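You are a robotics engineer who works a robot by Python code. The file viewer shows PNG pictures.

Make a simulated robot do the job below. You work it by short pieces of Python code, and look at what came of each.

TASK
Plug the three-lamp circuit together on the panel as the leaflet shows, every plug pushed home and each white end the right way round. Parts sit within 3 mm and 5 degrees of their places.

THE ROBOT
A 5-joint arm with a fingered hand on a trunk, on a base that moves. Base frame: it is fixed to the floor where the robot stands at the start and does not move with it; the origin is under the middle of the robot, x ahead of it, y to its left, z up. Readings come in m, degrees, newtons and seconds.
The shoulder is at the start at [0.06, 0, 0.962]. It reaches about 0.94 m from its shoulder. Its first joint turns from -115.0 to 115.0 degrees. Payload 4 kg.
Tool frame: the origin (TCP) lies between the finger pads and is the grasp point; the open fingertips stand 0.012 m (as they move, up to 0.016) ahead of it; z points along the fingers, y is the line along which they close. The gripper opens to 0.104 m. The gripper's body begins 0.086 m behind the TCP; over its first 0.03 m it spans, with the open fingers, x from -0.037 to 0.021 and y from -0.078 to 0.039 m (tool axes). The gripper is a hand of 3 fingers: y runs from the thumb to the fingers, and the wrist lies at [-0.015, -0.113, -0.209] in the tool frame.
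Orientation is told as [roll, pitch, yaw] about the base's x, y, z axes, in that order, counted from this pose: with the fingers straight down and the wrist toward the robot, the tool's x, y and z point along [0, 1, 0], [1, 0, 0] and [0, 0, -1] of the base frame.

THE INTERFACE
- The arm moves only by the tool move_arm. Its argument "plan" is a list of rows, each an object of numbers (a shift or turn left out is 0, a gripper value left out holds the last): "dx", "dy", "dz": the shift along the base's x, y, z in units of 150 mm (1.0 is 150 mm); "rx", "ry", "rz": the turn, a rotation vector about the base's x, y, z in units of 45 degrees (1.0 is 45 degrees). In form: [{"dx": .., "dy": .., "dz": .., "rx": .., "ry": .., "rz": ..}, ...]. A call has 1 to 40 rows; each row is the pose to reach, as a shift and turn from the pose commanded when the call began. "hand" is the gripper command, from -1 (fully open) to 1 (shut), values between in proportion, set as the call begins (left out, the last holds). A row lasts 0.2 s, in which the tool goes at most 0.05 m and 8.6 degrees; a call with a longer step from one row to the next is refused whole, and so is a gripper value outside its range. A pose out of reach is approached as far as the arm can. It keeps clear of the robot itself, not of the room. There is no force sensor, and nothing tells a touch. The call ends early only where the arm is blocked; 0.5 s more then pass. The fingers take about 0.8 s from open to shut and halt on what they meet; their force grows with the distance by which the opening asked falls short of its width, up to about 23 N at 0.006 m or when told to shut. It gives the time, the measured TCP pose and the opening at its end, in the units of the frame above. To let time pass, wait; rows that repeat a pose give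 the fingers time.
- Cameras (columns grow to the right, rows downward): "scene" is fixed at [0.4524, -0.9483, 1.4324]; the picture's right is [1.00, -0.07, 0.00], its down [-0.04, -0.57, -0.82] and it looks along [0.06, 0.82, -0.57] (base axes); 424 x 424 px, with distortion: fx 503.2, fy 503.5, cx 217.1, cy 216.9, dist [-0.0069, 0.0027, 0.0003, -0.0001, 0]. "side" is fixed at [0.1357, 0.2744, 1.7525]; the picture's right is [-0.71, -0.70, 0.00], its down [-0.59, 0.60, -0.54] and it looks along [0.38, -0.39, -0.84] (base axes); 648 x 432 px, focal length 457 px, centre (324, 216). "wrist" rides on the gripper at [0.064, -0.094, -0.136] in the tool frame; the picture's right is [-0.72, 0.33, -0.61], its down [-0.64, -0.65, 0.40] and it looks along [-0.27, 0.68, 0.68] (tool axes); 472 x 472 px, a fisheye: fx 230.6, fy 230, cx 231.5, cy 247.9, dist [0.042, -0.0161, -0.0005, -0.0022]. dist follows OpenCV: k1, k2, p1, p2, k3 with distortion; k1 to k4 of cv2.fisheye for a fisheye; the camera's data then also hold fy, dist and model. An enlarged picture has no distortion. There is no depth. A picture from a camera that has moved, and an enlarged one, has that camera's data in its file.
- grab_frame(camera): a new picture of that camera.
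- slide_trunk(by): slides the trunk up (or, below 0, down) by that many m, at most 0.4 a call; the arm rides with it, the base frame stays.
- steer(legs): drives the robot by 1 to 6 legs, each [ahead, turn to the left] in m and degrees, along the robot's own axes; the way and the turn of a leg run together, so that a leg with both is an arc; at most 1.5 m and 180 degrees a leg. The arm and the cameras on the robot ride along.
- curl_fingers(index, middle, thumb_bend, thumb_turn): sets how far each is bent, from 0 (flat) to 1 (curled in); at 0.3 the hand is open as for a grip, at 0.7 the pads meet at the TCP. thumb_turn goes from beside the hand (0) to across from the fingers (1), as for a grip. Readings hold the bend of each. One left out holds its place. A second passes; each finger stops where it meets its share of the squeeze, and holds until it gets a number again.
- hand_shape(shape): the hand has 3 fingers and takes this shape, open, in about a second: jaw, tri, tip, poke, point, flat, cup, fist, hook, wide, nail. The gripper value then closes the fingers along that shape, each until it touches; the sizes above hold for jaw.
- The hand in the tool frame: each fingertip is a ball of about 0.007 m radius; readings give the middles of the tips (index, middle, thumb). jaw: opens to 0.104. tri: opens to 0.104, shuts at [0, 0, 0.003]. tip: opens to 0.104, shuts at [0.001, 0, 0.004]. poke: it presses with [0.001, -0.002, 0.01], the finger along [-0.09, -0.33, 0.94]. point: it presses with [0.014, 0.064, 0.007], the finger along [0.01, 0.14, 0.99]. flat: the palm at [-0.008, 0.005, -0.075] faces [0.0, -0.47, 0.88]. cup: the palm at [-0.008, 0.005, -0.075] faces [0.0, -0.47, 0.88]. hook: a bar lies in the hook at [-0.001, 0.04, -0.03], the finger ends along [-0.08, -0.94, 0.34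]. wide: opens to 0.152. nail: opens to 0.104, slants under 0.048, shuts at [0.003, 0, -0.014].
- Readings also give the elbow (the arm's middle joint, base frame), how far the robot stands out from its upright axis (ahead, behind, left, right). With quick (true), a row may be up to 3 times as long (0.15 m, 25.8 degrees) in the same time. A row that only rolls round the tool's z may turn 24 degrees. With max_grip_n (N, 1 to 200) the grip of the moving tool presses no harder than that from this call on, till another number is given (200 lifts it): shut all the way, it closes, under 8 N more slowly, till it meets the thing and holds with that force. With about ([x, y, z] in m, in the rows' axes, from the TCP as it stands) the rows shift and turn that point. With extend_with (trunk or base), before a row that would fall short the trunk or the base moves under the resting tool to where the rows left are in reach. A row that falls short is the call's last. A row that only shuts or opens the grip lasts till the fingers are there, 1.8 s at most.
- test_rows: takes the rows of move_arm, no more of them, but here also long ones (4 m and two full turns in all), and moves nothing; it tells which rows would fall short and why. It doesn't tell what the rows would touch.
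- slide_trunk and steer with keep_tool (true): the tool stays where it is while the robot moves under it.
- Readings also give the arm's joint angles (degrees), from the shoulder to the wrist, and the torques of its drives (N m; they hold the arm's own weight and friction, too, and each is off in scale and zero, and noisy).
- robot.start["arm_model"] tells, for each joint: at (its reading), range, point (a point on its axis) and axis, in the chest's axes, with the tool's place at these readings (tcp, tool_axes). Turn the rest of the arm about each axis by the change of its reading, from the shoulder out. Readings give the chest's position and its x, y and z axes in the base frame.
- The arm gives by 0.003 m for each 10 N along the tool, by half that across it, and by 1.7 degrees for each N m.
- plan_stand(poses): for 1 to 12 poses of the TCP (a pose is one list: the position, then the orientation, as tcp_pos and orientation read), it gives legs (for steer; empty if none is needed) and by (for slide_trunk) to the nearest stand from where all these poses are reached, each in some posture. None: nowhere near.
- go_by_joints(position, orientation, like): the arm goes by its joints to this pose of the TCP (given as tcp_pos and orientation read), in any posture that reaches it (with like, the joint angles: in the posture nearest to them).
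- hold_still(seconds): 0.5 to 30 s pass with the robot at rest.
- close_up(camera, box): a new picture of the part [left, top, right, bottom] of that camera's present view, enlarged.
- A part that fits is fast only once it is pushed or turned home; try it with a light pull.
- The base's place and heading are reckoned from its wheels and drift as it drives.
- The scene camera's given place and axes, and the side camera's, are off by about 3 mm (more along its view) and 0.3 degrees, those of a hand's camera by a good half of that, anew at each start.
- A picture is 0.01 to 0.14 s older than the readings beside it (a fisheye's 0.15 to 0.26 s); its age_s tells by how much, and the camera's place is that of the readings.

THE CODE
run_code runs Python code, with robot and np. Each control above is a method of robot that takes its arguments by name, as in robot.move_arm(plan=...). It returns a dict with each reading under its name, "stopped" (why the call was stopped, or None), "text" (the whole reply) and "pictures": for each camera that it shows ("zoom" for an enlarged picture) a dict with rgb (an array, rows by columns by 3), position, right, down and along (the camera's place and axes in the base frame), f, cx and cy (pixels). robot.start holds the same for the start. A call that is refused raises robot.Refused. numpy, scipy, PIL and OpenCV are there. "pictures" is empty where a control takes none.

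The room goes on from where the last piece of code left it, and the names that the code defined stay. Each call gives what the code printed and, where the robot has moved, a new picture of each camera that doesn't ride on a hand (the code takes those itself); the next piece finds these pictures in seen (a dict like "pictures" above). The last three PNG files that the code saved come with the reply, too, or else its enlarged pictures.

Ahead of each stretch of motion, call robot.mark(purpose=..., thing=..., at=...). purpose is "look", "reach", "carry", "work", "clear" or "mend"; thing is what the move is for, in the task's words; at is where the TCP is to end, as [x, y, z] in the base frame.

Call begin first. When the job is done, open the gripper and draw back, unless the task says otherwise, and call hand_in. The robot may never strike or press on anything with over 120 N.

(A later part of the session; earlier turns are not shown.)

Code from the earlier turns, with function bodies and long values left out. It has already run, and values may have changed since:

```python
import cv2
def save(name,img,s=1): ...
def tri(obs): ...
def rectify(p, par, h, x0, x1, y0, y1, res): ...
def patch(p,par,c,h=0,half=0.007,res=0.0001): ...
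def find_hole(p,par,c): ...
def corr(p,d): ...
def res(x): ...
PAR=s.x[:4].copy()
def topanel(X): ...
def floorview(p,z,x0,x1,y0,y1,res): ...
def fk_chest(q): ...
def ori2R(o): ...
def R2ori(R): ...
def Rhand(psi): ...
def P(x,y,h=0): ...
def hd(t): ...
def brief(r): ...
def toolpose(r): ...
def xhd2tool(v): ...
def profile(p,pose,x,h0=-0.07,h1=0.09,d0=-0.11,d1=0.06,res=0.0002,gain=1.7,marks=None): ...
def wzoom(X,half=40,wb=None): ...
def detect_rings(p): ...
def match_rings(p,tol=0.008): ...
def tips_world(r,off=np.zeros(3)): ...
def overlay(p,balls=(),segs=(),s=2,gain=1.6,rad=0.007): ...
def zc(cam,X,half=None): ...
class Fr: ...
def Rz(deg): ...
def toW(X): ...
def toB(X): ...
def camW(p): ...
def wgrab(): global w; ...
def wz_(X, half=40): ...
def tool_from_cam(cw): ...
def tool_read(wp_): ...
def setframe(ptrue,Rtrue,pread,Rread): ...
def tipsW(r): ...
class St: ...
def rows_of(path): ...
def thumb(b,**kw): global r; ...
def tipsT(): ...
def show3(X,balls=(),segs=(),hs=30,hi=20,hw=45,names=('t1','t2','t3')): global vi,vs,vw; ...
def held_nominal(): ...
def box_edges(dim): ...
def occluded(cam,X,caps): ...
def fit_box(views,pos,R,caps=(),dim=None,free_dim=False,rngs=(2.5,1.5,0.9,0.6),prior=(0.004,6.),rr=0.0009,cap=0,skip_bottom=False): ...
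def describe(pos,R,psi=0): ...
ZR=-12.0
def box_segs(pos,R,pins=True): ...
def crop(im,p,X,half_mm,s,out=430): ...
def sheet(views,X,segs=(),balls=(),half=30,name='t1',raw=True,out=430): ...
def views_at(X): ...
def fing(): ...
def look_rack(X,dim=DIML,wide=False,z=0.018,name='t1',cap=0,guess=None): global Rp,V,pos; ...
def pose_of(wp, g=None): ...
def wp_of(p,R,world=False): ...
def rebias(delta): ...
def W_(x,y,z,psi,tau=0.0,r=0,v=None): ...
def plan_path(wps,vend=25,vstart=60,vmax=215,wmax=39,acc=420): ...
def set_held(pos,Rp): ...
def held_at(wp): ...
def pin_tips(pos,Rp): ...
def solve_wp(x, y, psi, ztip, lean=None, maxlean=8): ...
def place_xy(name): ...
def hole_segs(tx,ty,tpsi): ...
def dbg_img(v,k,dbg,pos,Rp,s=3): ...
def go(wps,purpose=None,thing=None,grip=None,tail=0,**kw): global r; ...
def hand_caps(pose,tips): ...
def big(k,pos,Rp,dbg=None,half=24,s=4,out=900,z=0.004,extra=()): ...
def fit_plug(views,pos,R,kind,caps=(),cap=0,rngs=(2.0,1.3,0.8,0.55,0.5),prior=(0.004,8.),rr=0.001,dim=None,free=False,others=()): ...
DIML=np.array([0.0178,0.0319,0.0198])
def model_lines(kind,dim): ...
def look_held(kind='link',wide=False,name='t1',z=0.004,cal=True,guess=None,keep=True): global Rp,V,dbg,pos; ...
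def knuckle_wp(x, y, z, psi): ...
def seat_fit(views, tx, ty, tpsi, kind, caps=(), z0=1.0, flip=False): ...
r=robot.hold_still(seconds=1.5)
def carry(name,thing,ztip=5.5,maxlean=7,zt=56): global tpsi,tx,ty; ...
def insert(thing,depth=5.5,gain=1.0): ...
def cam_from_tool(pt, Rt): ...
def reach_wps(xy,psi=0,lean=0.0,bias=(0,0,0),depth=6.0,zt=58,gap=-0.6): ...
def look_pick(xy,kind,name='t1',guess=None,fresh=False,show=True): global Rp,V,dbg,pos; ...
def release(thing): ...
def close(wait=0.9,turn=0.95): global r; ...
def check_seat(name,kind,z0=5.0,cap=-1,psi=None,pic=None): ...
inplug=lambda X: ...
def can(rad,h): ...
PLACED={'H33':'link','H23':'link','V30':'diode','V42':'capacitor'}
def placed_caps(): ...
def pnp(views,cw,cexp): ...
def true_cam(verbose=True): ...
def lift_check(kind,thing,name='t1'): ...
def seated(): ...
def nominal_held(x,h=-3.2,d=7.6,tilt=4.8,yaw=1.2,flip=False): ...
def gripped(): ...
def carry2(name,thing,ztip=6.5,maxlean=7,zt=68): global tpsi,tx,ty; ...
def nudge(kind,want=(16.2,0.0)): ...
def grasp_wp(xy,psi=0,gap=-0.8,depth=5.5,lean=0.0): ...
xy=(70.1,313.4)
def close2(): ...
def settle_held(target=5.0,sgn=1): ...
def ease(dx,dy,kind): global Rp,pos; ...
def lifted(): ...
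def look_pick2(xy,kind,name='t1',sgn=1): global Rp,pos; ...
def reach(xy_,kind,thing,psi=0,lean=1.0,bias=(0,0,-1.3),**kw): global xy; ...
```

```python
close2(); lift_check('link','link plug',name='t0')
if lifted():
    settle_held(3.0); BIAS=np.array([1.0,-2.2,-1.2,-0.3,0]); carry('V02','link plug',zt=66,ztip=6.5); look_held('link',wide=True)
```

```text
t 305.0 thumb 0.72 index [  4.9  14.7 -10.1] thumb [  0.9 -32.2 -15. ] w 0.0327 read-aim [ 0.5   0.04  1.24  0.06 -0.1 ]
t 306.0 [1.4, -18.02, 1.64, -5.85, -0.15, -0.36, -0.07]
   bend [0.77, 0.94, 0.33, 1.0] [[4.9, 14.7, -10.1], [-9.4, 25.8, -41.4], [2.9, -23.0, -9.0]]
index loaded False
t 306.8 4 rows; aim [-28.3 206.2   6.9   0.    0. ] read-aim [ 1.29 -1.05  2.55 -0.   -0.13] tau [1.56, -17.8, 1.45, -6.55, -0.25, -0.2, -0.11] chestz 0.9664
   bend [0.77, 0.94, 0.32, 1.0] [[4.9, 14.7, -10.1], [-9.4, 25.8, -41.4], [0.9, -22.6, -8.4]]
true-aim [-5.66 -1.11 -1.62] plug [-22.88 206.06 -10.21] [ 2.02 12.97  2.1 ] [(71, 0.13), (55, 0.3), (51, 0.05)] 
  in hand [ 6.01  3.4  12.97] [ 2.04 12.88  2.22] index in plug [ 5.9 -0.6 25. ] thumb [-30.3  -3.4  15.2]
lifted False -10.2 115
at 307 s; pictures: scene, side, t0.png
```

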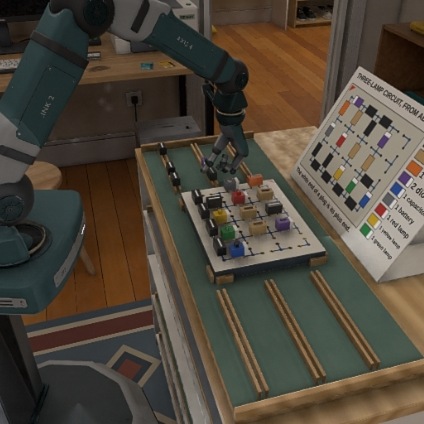

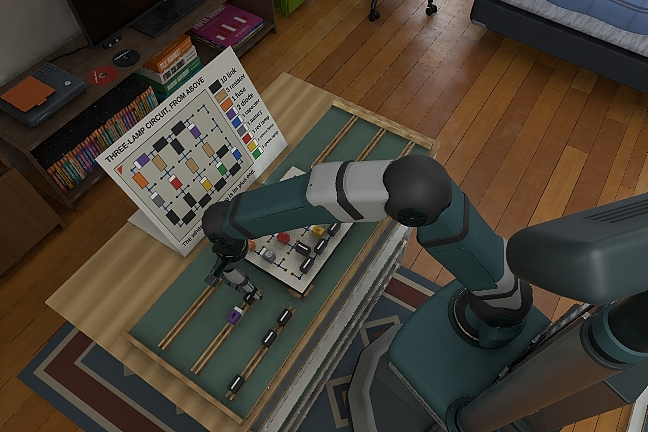

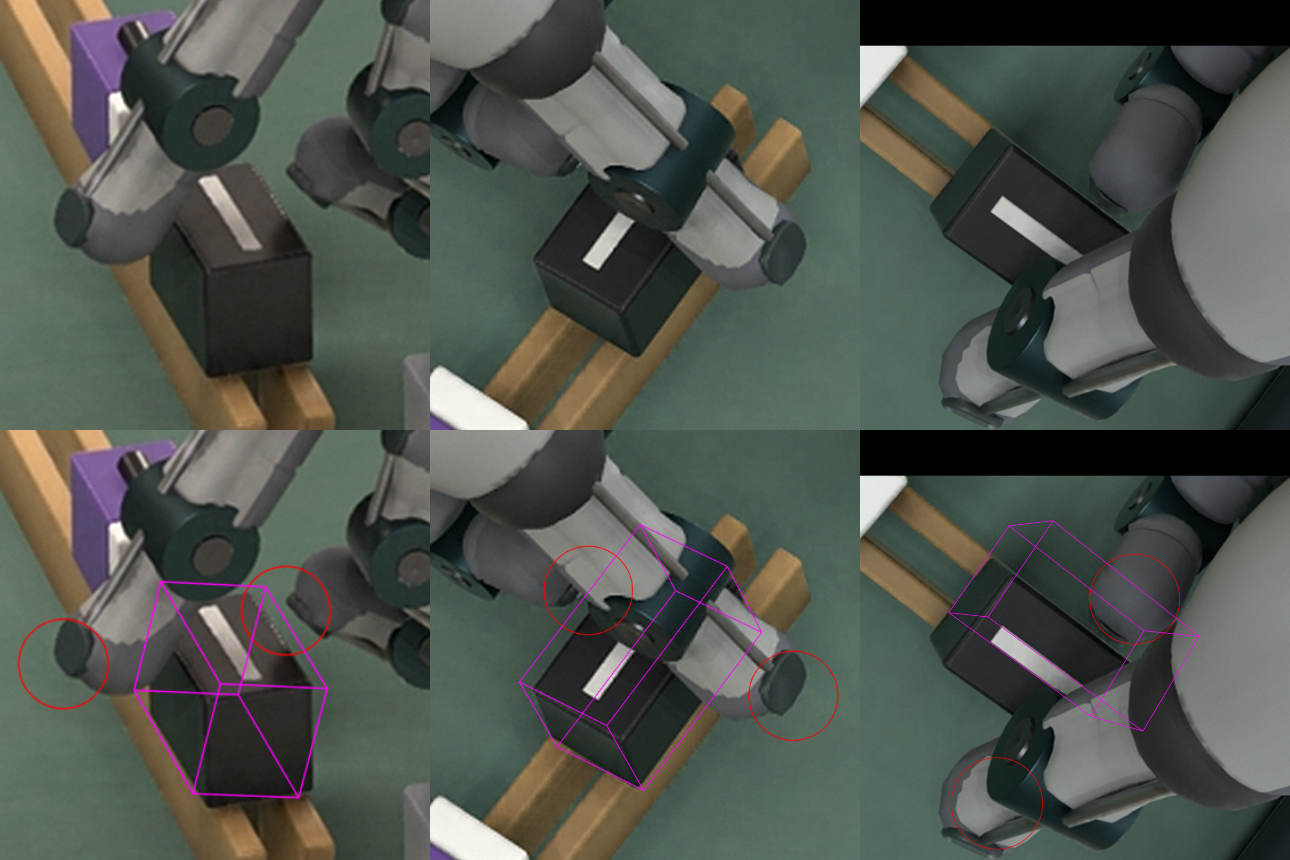

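```python
X=P(-0.020,0.205,ZR/1000); Vv=[zc('scene',X+[0,0,0.012],32),zc('side',X+[0,0,0.012],22)]
p,R=pose_of(St.wp+np.r_[1.4,0.5,-1.3,-0.12,0.1]); caps=hand_caps((toW(p),Rz(Fr.yaw)@R),r['fingertips'])
p_,R_,_,info,dbg_=fit_plug(Vv,X,Rz(PAR[3]),'link',caps,dim=DIML,prior=(0.002,3),rngs=(2,1.3,0.8,0.55))
print(describe(p_,R_),info)
sheet(Vv,p_+[0,0,0.012],box_segs(p_,R_,False),[],half=34,name='t1')
```

```text
(array([-20.6449, 205.4995, -12.109 ]), array([-0.1059,  0.1583,  1.8288])) [(145, 0.06), (80, 0.04)]
at 307 s; pictures: t1.png
```

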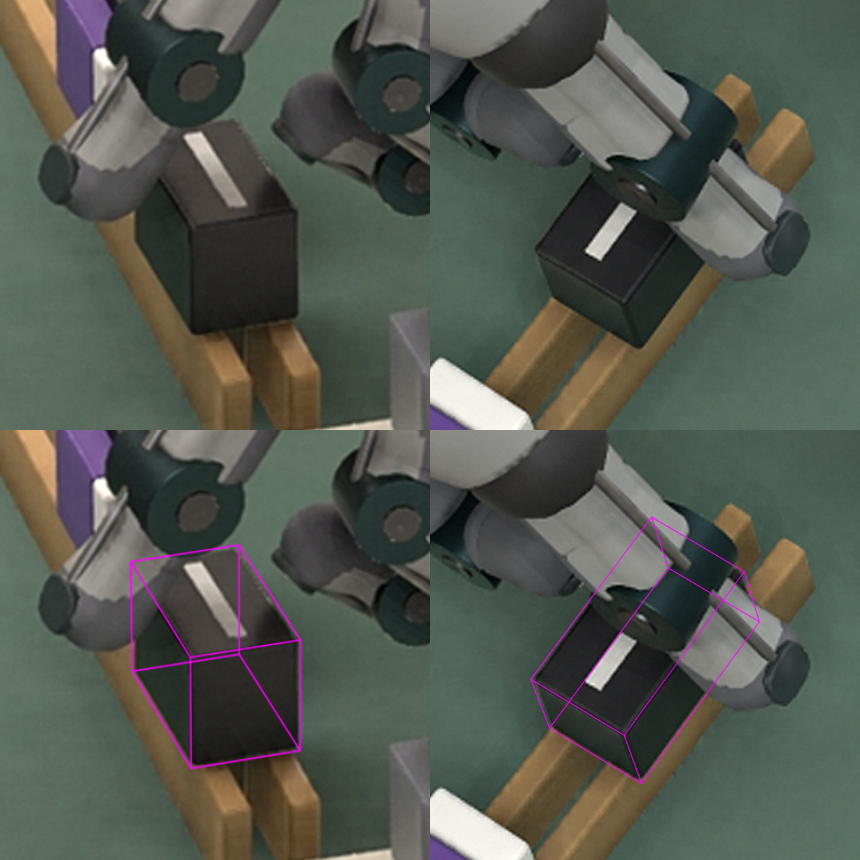

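```python
robot.mark(purpose='mend',thing='link plug',at=[float(v) for v in np.array(r['tcp_pos'])-[0,0,0.011]]); thumb(0.3)
gw=np.array([-28.3,205.0,-4.8,0,0])
go([W_(gw[0]+2.5,gw[1],St.wp[2]-2,0,0,r=2,v=30),W_(gw[0]+2.5,gw[1],gw[2],0,0,r=2,v=30),W_(*gw,v=15)],vstart=10,vend=10,tail=1); fing()
St.pb=np.array([1.4,0.0,-1.3]); look_pick2(xy,'link')
```

```text
t 308.1 thumb 0.3 index [  4.9  14.7 -10.1] thumb [  4.5 -41.3 -24.6] w 0.0434 read-aim [ 1.09 -1.01  2.24  0.06 -0.1 ]
t 309.1 4 rows; aim [-28.3 205.   -4.8   0.    0. ] read-aim [-0.84 -0.72  2.74  0.06 -0.1 ] tau [1.37, -18.83, 1.74, -5.85, -0.2, -0.27, -0.07] chestz 0.9664
   bend [0.77, 0.94, 0.3, 0.95] [[4.9, 14.7, -10.1], [-9.4, 25.8, -41.4], [6.5, -49.6, -35.4]]
fixed cams [-20.83 205.48 -11.81] [-0.22 -2.53  1.72] [(176, 0.08), (91, 0.04)] 190
true-aim [ 0.62 -0.19 -1.3 ] plug [-20.85 205.47 -11.83] [-0.22 -2.4   1.75] [(176, 0.05), (89, 0.03), (104, 0.02)] 
  in hand [ 5.68 -0.86  3.22] [-0.18 -2.49  1.87] index in plug [16.1 -1.3 12.6] thumb [-47.    2.3  40.7]
at 309 s; pictures: scene, side, t1.png
```

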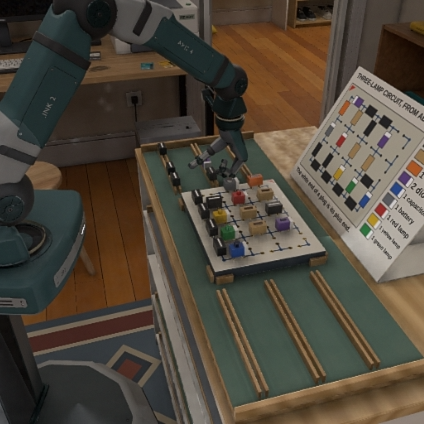

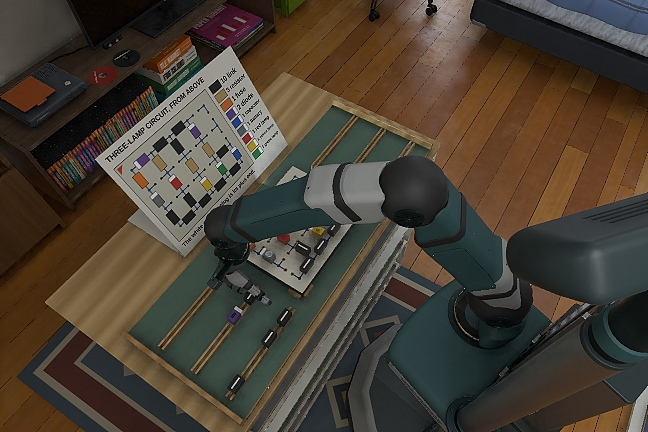

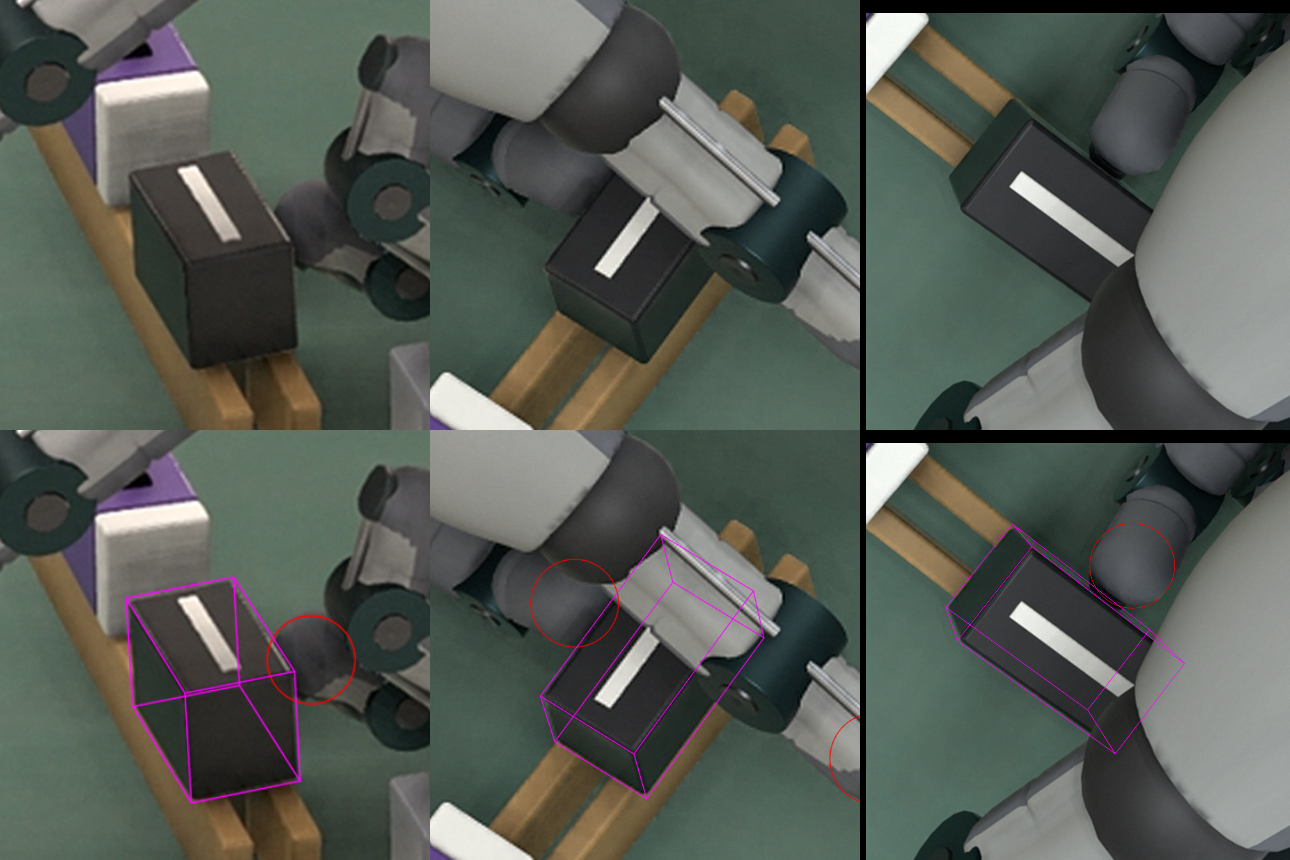

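```python
close(1.0,0.965); r=robot.hold_still(seconds=0.6); print(r['joint torques']); fing()
lift_check('link','link plug',name='t0'); lifted()
```

```text
t 310.5 thumb 0.72 index [  4.9  14.7 -10.1] thumb [  1.  -31.6 -16.8] w 0.0324 read-aim [-0.96 -0.8   2.84  0.06 -0.1 ]
t 311.5 [1.32, -18.1, 1.72, -5.76, -0.21, -0.27, -0.11]
   bend [0.77, 0.94, 0.34, 1.0] [[4.9, 14.7, -10.1], [-9.4, 25.8, -41.4], [3.2, -23.1, -9.0]]
[1.39, -18.45, 1.57, -6.0, -0.19, -0.2, -0.07]
   bend [0.77, 0.94, 0.34, 1.0] [[4.9, 14.7, -10.1], [-9.4, 25.8, -41.4], [1.7, -24.4, -8.4]]
t 313.0 4 rows; aim [-28.3 205.    6.2   0.    0. ] read-aim [ 0.5  -1.11  0.24  0.06 -0.1 ] tau [1.42, -17.88, 1.64, -6.5, -0.21, -0.14, -0.06] chestz 0.9664
   bend [0.77, 0.94, 0.34, 1.0] [[4.9, 14.7, -10.1], [-9.4, 25.8, -41.4], [1.7, -24.4, -8.4]]
true-aim [ 1.42 -1.12 -1.29] plug [-20.83 205.57 -12.06] [-0.15  0.31  1.2 ] [(142, 0.05), (92, 0.03), (132, 0.01)] 
  in hand [ 6.71 -1.62 14.46] [-0.11  0.22  1.32] index in plug [16.2 -2.2 24.6] thumb [-23.   -4.5  22.7]
lifted False -12.1 322
at 313 s; pictures: scene, side, t0.png
```

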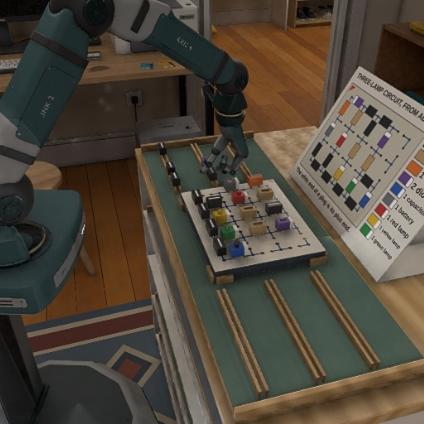

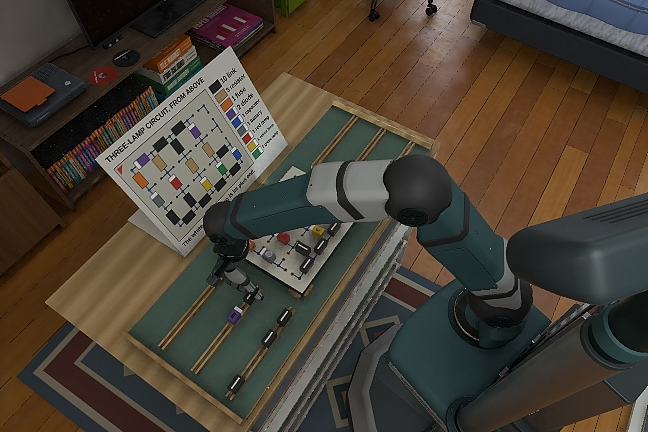

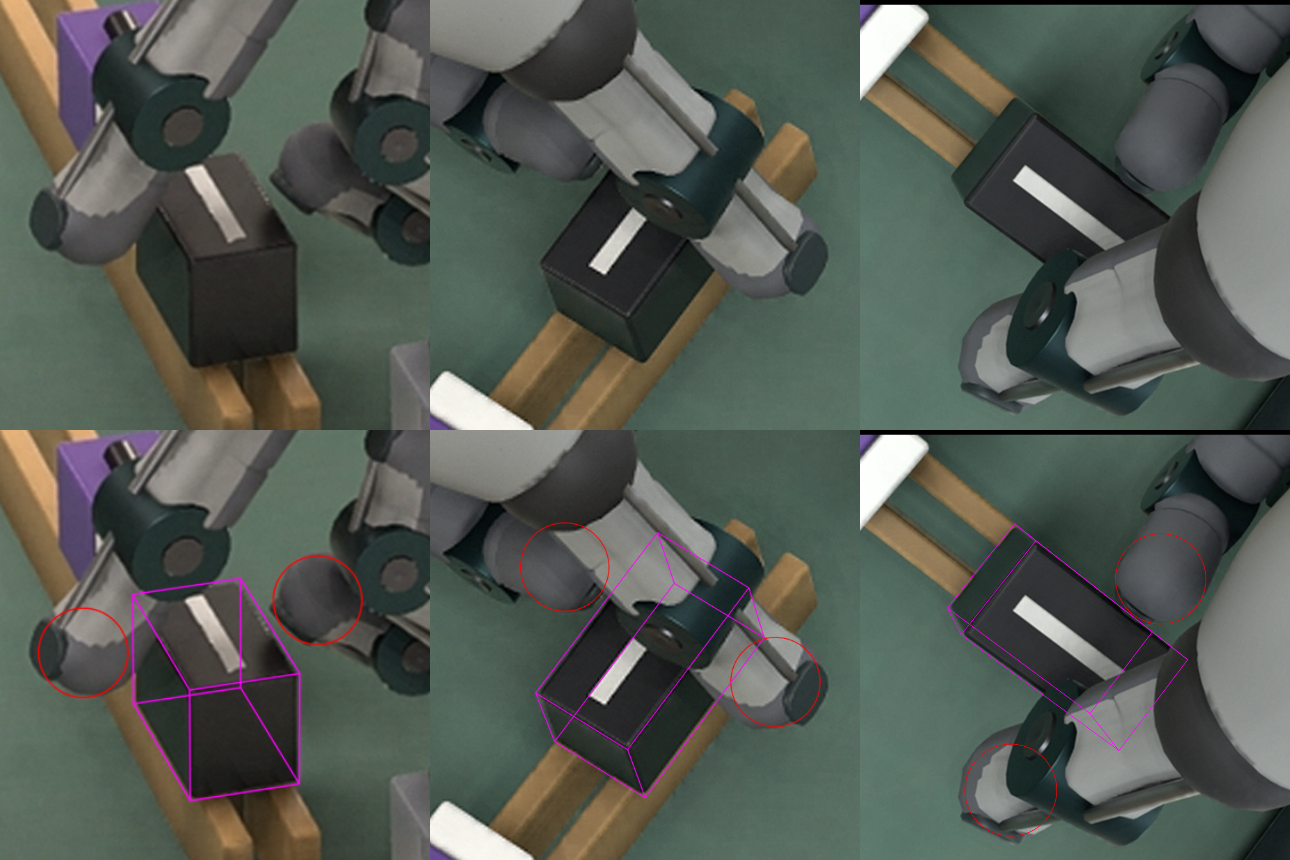

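```python
def tau(n=6):
    return np.mean([robot.grab_frame(camera='scene')['joint torques'] for _ in range(n)],0)
gw=np.array([-27.9,205.8,-3.0,0,0])
go([W_(gw[0]+1.3,gw[1],2.0,0,0,r=2,v=30),W_(gw[0]+0.8,gw[1],-2.0,0,0,r=1,v=25),W_(*gw,v=15)],vstart=10,vend=10,tail=1); fing()
try:
    t0_=tau(); print(t0_.round(2))
except Exception as e: print('no tau',e); t0_=np.array(r['joint torques'])
St.pb=np.array([1.0,-0.5,-1.3]); look_pick2(xy,'link',name='t0')
thumb(0.72,thumb_turn=0.965); fing(); print(r['joint torques'])
try: print((tau()-t0_).round(2))
except Exception as e: pass
look_pick2(xy,'link')
```

```text
t 314.1 4 rows; aim [-27.9 205.8  -3.    0.    0. ] read-aim [-0.45 -1.18  1.04  0.06 -0.1 ] tau [1.6, -18.81, 1.56, -5.94, -0.16, -0.32, -0.08] chestz 0.9664
   bend [0.77, 0.94, 0.33, 1.0] [[4.9, 14.7, -10.1], [-9.4, 25.8, -41.4], [1.7, -24.4, -8.4]]
no tau 'joint torques'
fixed cams [-20.82 205.57 -12.08] [-0.09  0.22  1.18] [(110, 0.05), (78, 0.02)] 140
true-aim [ 1.35 -0.2  -1.29] plug [-20.86 205.55 -12.07] [-0.11  0.42  1.24] [(110, 0.05), (75, 0.04), (106, 0.03)] 
  in hand [ 4.97 -2.    5.27] [-0.07  0.32  1.36] index in plug [16.6 -0.5 15.4] thumb [-22.5  -2.8  13.5]
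t 315.4 thumb 0.72 index [  4.9  14.7 -10.1] thumb [  3.3 -24.7  -9.3] w 0.0241 read-aim [-0.36 -1.2   1.14  0.06 -0.1 ]
   bend [0.77, 0.94, 0.33, 0.99] [[4.9, 14.7, -10.1], [-9.4, 25.8, -41.4], [3.3, -24.7, -9.3]]
[1.54, -17.93, 1.53, -6.13, -0.17, -0.27, -0.11]
fixed cams [-20.39 205.64 -12.04] [-0.05  0.24  0.7 ] [(115, 0.06), (71, 0.03)] 133
true-aim [ 1.42 -0.17 -1.3 ] plug [-20.38 205.62 -12.09] [-0.11  0.21  0.67] [(116, 0.04), (71, 0.03), (110, 0.03)] 
  in hand [ 5.01 -1.58  5.28] [-0.08  0.12  0.79] index in plug [16.3 -0.4 15.4] thumb [-23.1  -1.4  14.5]
at 315 s; pictures: scene, side, t0.png, t1.png
```

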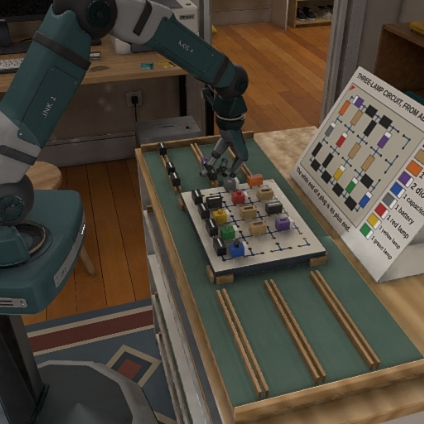

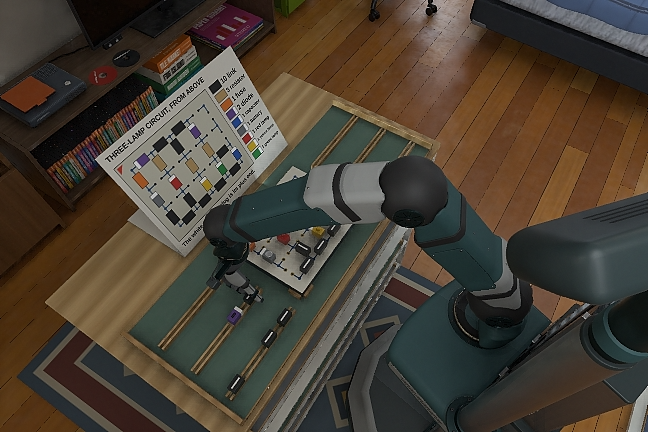

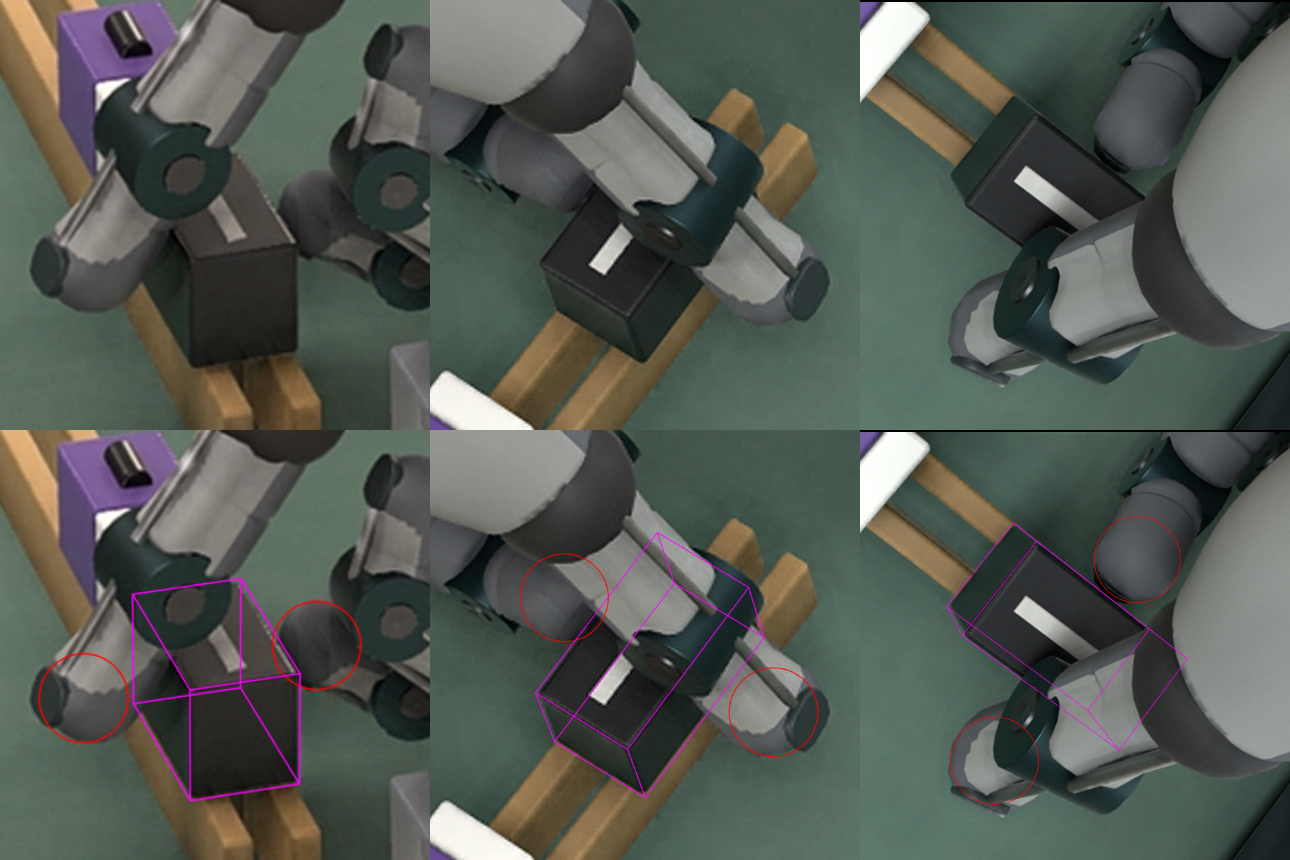

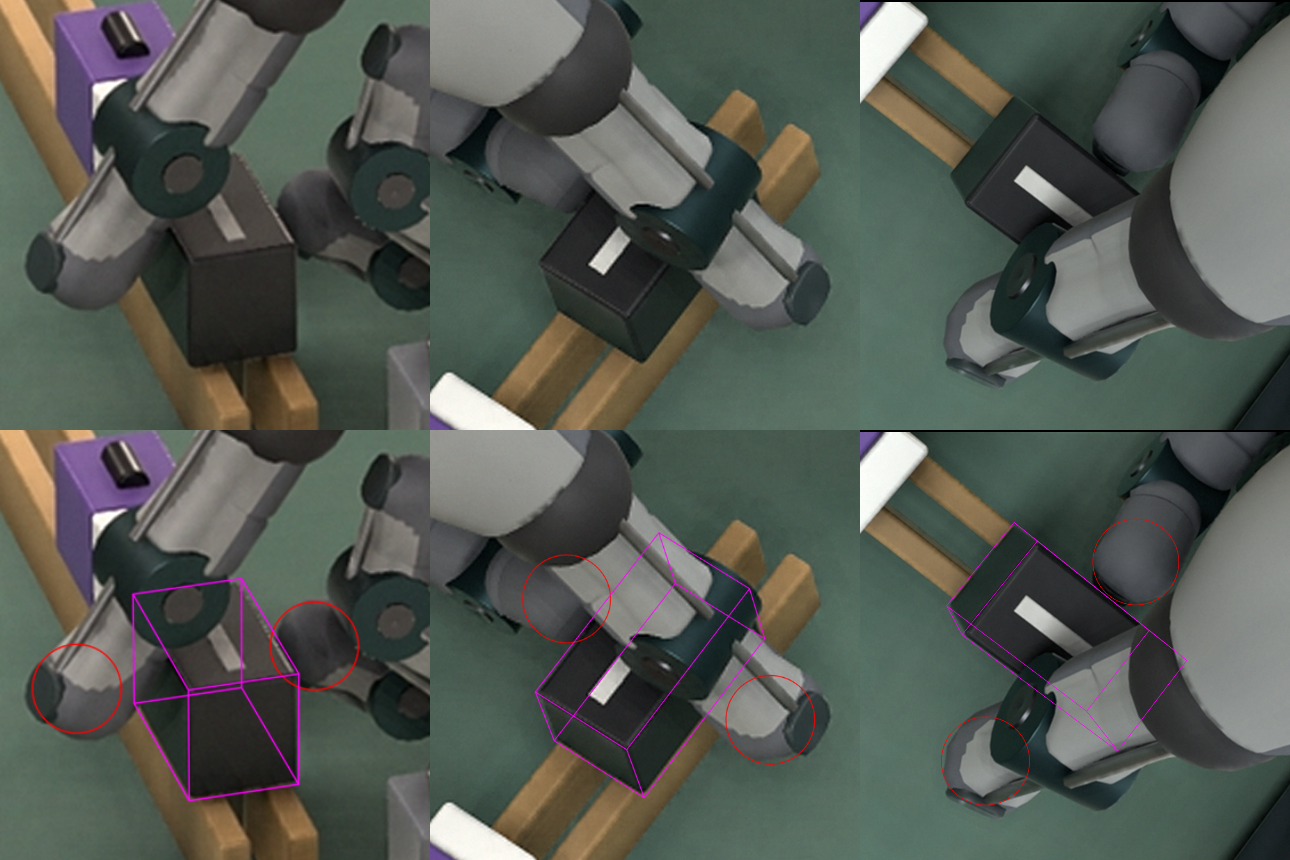

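```python
lift_check('link','link plug',name='t0'); lifted()
```

```text
t 316.3 4 rows; aim [-27.9 205.8   8.    0.    0. ] read-aim [-0.18 -1.34  0.45 -0.   -0.13] tau [1.06, -17.84, 1.58, -6.59, -0.21, -0.2, -0.06] chestz 0.9664
   bend [0.77, 0.94, 0.33, 1.0] [[4.9, 14.7, -10.1], [-9.4, 25.8, -41.4], [1.2, -24.1, -9.5]]
true-aim [-2.58 -0.73 -1.06] plug [-25.36 208.14  -2.53] [ 2.65 12.14 -1.22] [(33, 0.35), (62, 0.16), (63, 0.12)] 
  in hand [ 8.09 -2.57  6.96] [ 2.67 12.05 -1.1 ] index in plug [13.4 -2.  20.4] thumb [-24.4  -6.7  12. ]
lifted True -2.5 97
at 316 s; pictures: scene, side, t0.png
```

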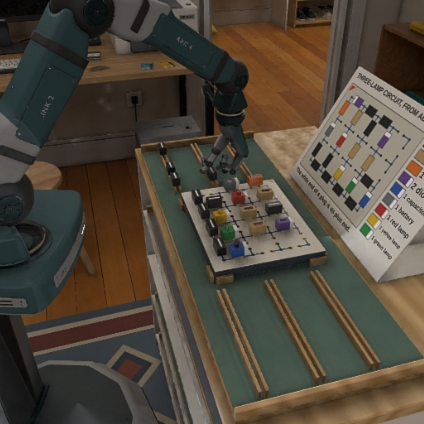

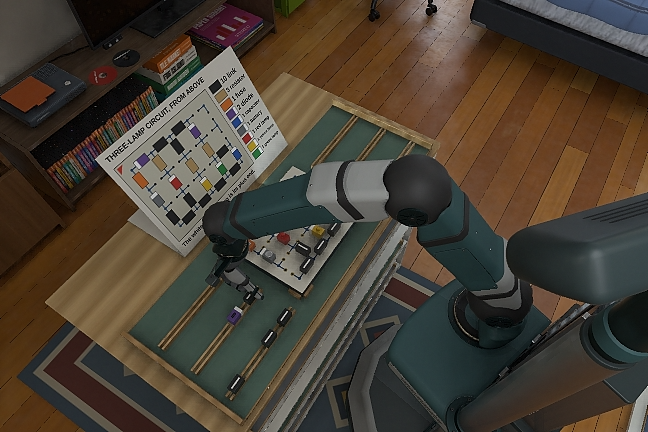

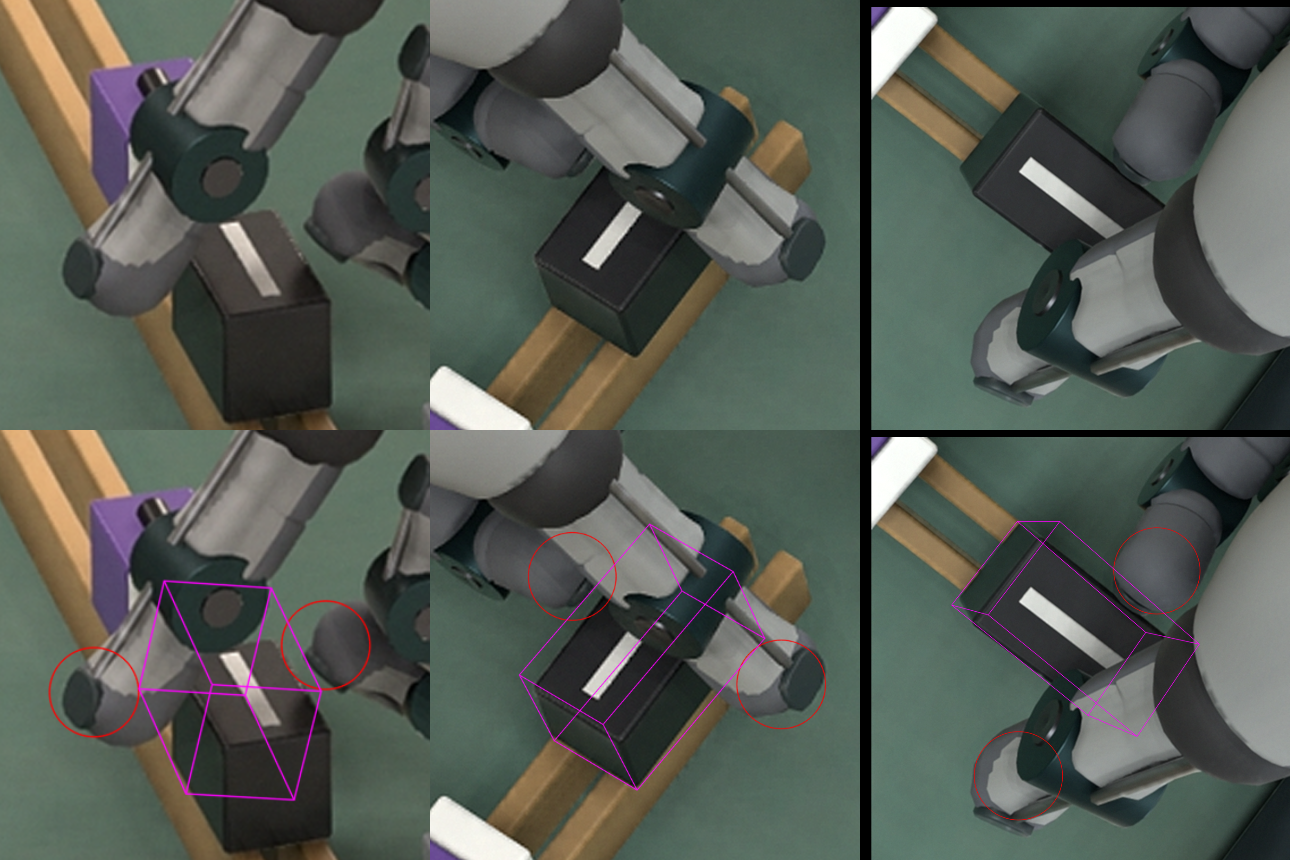

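```python
go([W_(*(St.wp+[0,0,11,0,0]),v=50)],vstart=20,vend=20); fing()
thumb(0.72,thumb_turn=0.965); fing()
```

```text
t 317.1 2 rows; aim [-27.9 205.8  19.    0.    0. ] read-aim [ 1.51 -1.09  0.75 -0.   -0.13] tau [1.46, -17.8, 1.32, -6.65, -0.16, -0.19, -0.14] chestz 0.9664
   bend [0.77, 0.94, 0.33, 1.0] [[4.9, 14.7, -10.1], [-9.4, 25.8, -41.4], [1.2, -24.1, -9.5]]
t 318.0 thumb 0.72 index [  4.9  14.7 -10.1] thumb [  1.5 -21.2  -7.6] w 0.022 read-aim [ 1.41 -1.07  0.44  0.06 -0.1 ]
   bend [0.77, 0.94, 0.32, 0.99] [[4.9, 14.7, -10.1], [-9.4, 25.8, -41.4], [1.5, -21.2, -7.6]]
at 318 s; pictures: scene, side
```

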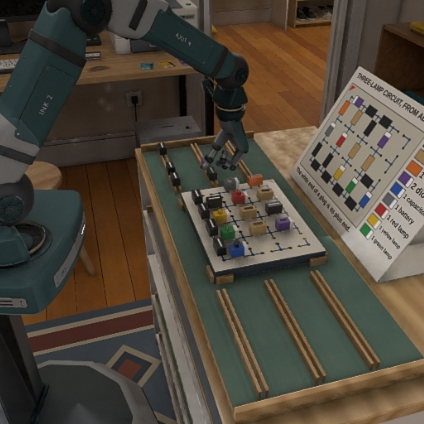

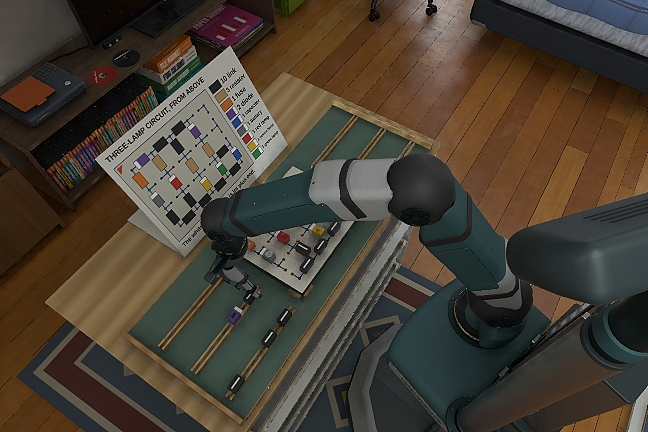

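```python
r=robot.hold_still(seconds=0.5); print(r['clock']); fing()
wgrab(); X=toW(np.array(r['tcp_pos']))+[0,0,0.02]
a=zc('scene',X,60); b=zc('side',X,45)
save('t1',np.hstack([cv2.resize(a['rgb'],(640,640)),cv2.resize(b['rgb'],(640,640))]))
```

```text
318.5
   bend [0.77, 0.94, 0.33, 1.0] [[4.9, 14.7, -10.1], [-9.4, 25.8, -41.4], [2.2, -22.3, -8.6]]
at 319 s; pictures: scene, side, t1.png
```

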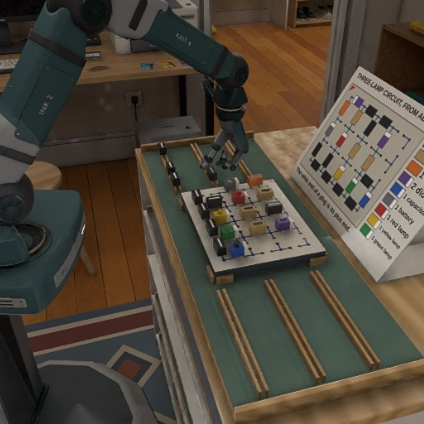

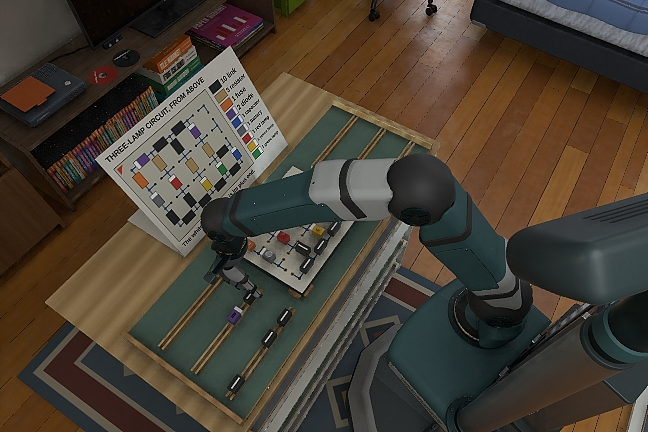

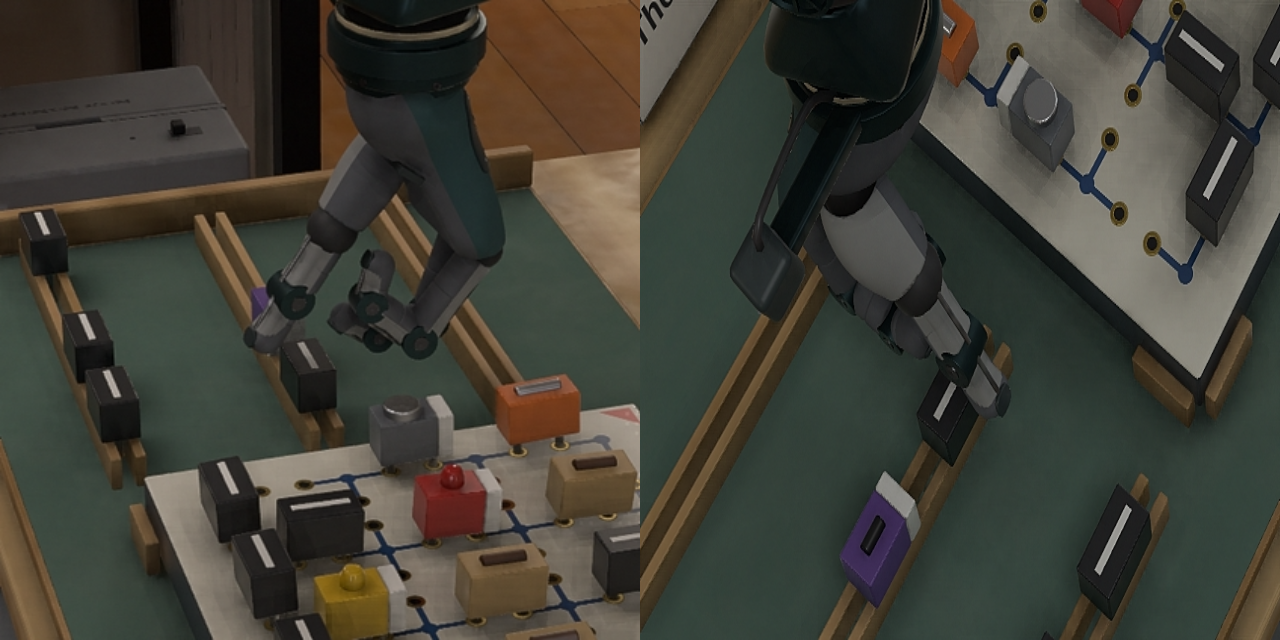

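```python
thumb(0.78,thumb_turn=0.965); fing(); r=robot.hold_still(seconds=0.5); fing()
X=toW(np.array(r['tcp_pos']))+[0,0,0.02]
a=zc('scene',X,60); b=zc('side',X,45)
save('t1',np.hstack([cv2.resize(a['rgb'],(640,640)),cv2.resize(b['rgb'],(640,640))]))
```

```text
t 319.8 thumb 0.78 index [  4.9  14.7 -10.1] thumb [  5.3 -11.8  -2. ] w 0.0119 read-aim [ 1.41 -1.07  0.54  0.06 -0.1 ]
   bend [0.77, 0.94, 0.77, 1.0] [[4.9, 14.7, -10.1], [-9.4, 25.8, -41.4], [5.3, -11.8, -2.0]]
   bend [0.77, 0.94, 0.78, 1.0] [[4.9, 14.7, -10.1], [-9.4, 25.8, -41.4], [6.0, -5.9, -0.8]]
at 320 s; pictures: scene, side, t1.png
```

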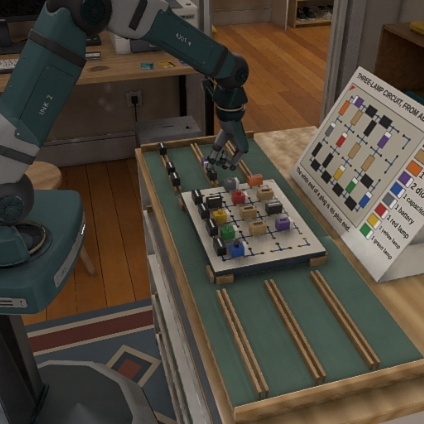

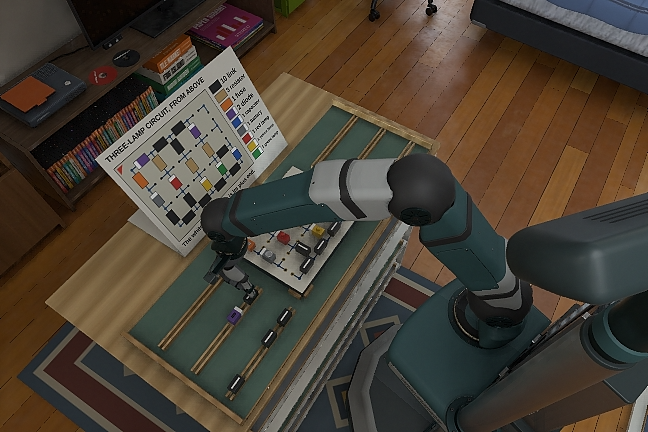

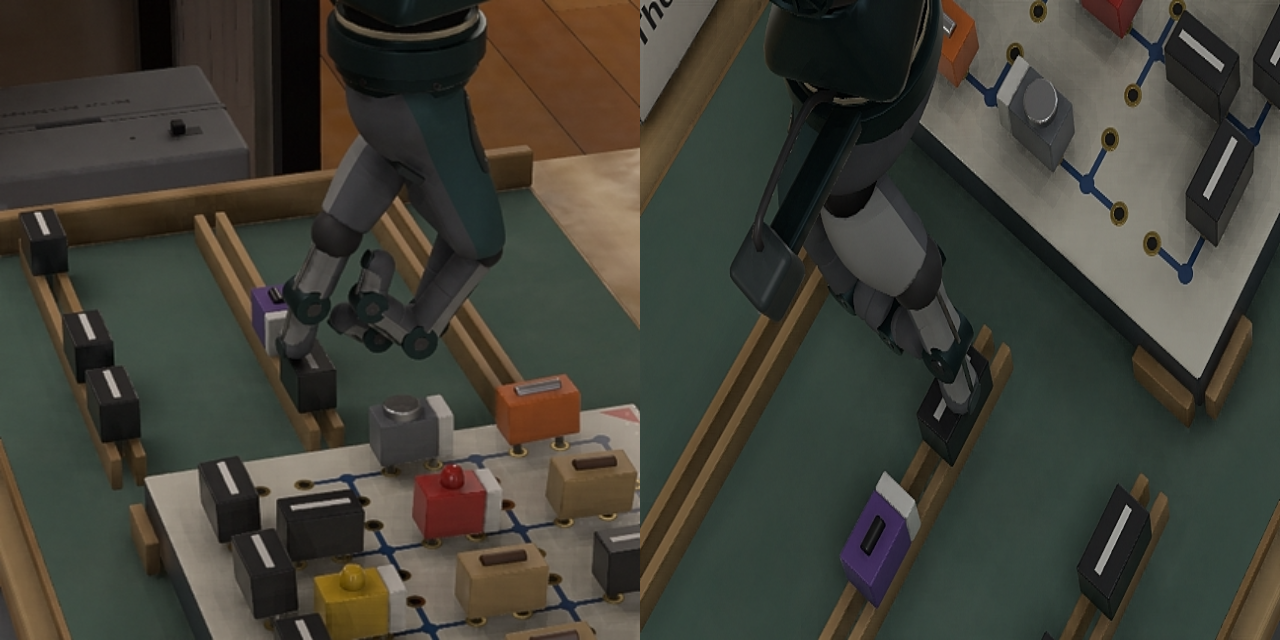

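```python
thumb(0.3)
while hd(r['fingertips'])[2][1]*1000>-24: r=robot.hold_still(seconds=0.5); fing()
gw=np.array([-27.9,205.6,-3.8,0,0])
go([W_(gw[0]+3,gw[1],10,0,0,r=3,v=40),W_(gw[0]+3,gw[1],gw[2],0,0,r=2,v=40),W_(*gw,v=15)],vstart=10,vend=10,tail=1); fing()
St.pb=np.array([1.2,-0.3,-1.3]); look_pick2(xy,'link',name='t1')
def close3(n=0.728,wait=0.9):
    global r
    thumb(n,thumb_turn=0.965); r=robot.hold_still(seconds=wait); print('t',r['clock'],r['joint torques']); fing()
```

```text
t 321.6 thumb 0.3 index [  4.9  14.7 -10.1] thumb [  4.  -27.8 -12.7] w 0.0288 read-aim [ 1.41 -1.07  0.54  0.06 -0.1 ]
t 323.1 5 rows; aim [-27.9 205.6  -3.8   0.    0. ] read-aim [ 0.36 -0.54  0.54  0.06 -0.1 ] tau [1.63, -18.87, 1.61, -6.27, -0.19, -0.21, -0.09] chestz 0.9664
   bend [0.77, 0.94, 0.33, 0.95] [[4.9, 14.7, -10.1], [-9.4, 25.8, -41.4], [5.7, -50.2, -35.2]]
fixed cams [-20.44 205.62 -12.11] [-0.14  0.17  0.83] [(168, 0.06), (91, 0.04)] 192
true-aim [ 2.16  0.09 -1.3 ] plug [-20.46 205.64 -12.12] [-0.07  0.25  0.8 ] [(175, 0.05), (87, 0.03), (115, 0.03)] 
  in hand [ 4.96 -2.41  4.51] [-0.04  0.16  0.92] index in plug [17.1 -0.3 14.6] thumb [-47.9   1.5  39.6]
at 323 s; pictures: scene, side, t1.png
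```

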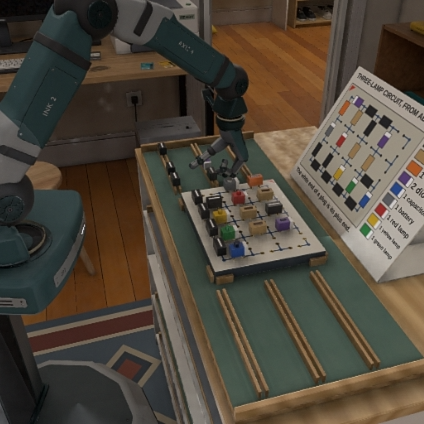

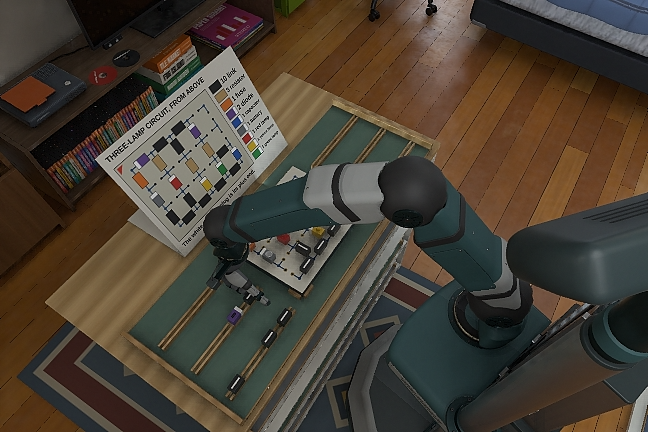

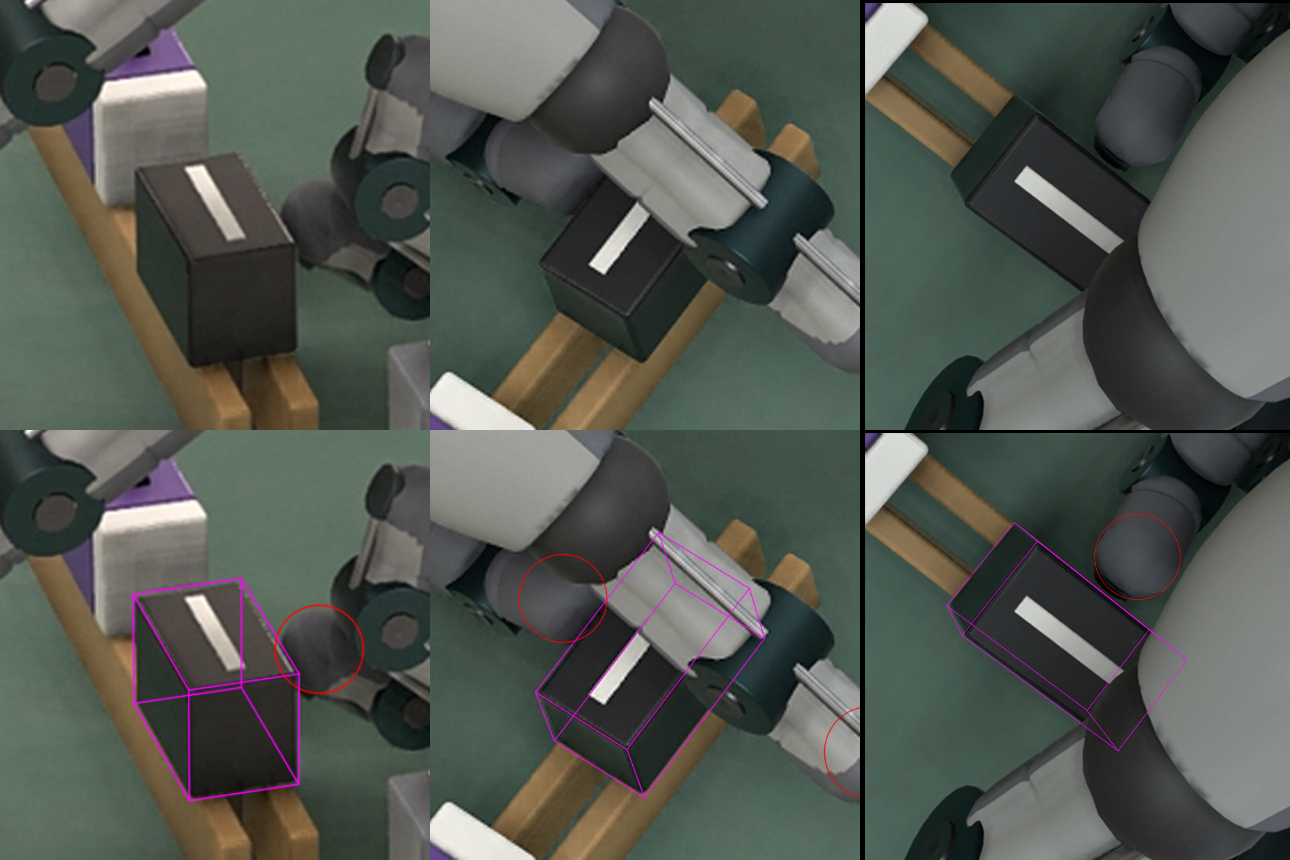

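```python
close3(0.729,1.0); lift_check('link','link plug',name='t0'); lifted()
```

```text
t 324.4 thumb 0.729 index [  4.9  14.7 -10.1] thumb [  0.3 -32.5 -16.9] w 0.0333 read-aim [ 0.45 -0.56  0.64  0.06 -0.1 ]
t 325.4 [1.45, -17.98, 1.84, -5.94, -0.21, -0.47, -0.04]
   bend [0.77, 0.94, 0.32, 0.99] [[4.9, 14.7, -10.1], [-9.4, 25.8, -41.4], [2.0, -23.3, -8.7]]
t 326.4 4 rows; aim [-27.9 205.6   7.2   0.    0. ] read-aim [ 2.05 -0.8   1.15 -0.   -0.13] tau [1.23, -18.14, 1.38, -6.44, -0.2, -0.21, -0.08] chestz 0.9664
   bend [0.77, 0.94, 0.32, 0.98] [[4.9, 14.7, -10.1], [-9.4, 25.8, -41.4], [4.6, -22.3, -8.4]]
true-aim [ 1.15 -0.86 -1.29] plug [-20.2  205.84  -2.45] [-1.78  0.11  1.82] [(106, 0.05), (68, 0.02), (87, 0.04)] 
  in hand [ 6.12 -1.14  5.85] [-1.74  0.02  1.94] index in plug [15.8 -2.2 15.9] thumb [-21.2  -1.2  14.2]
lifted True -2.4 241
at 326 s; pictures: scene, side, t0.png
```

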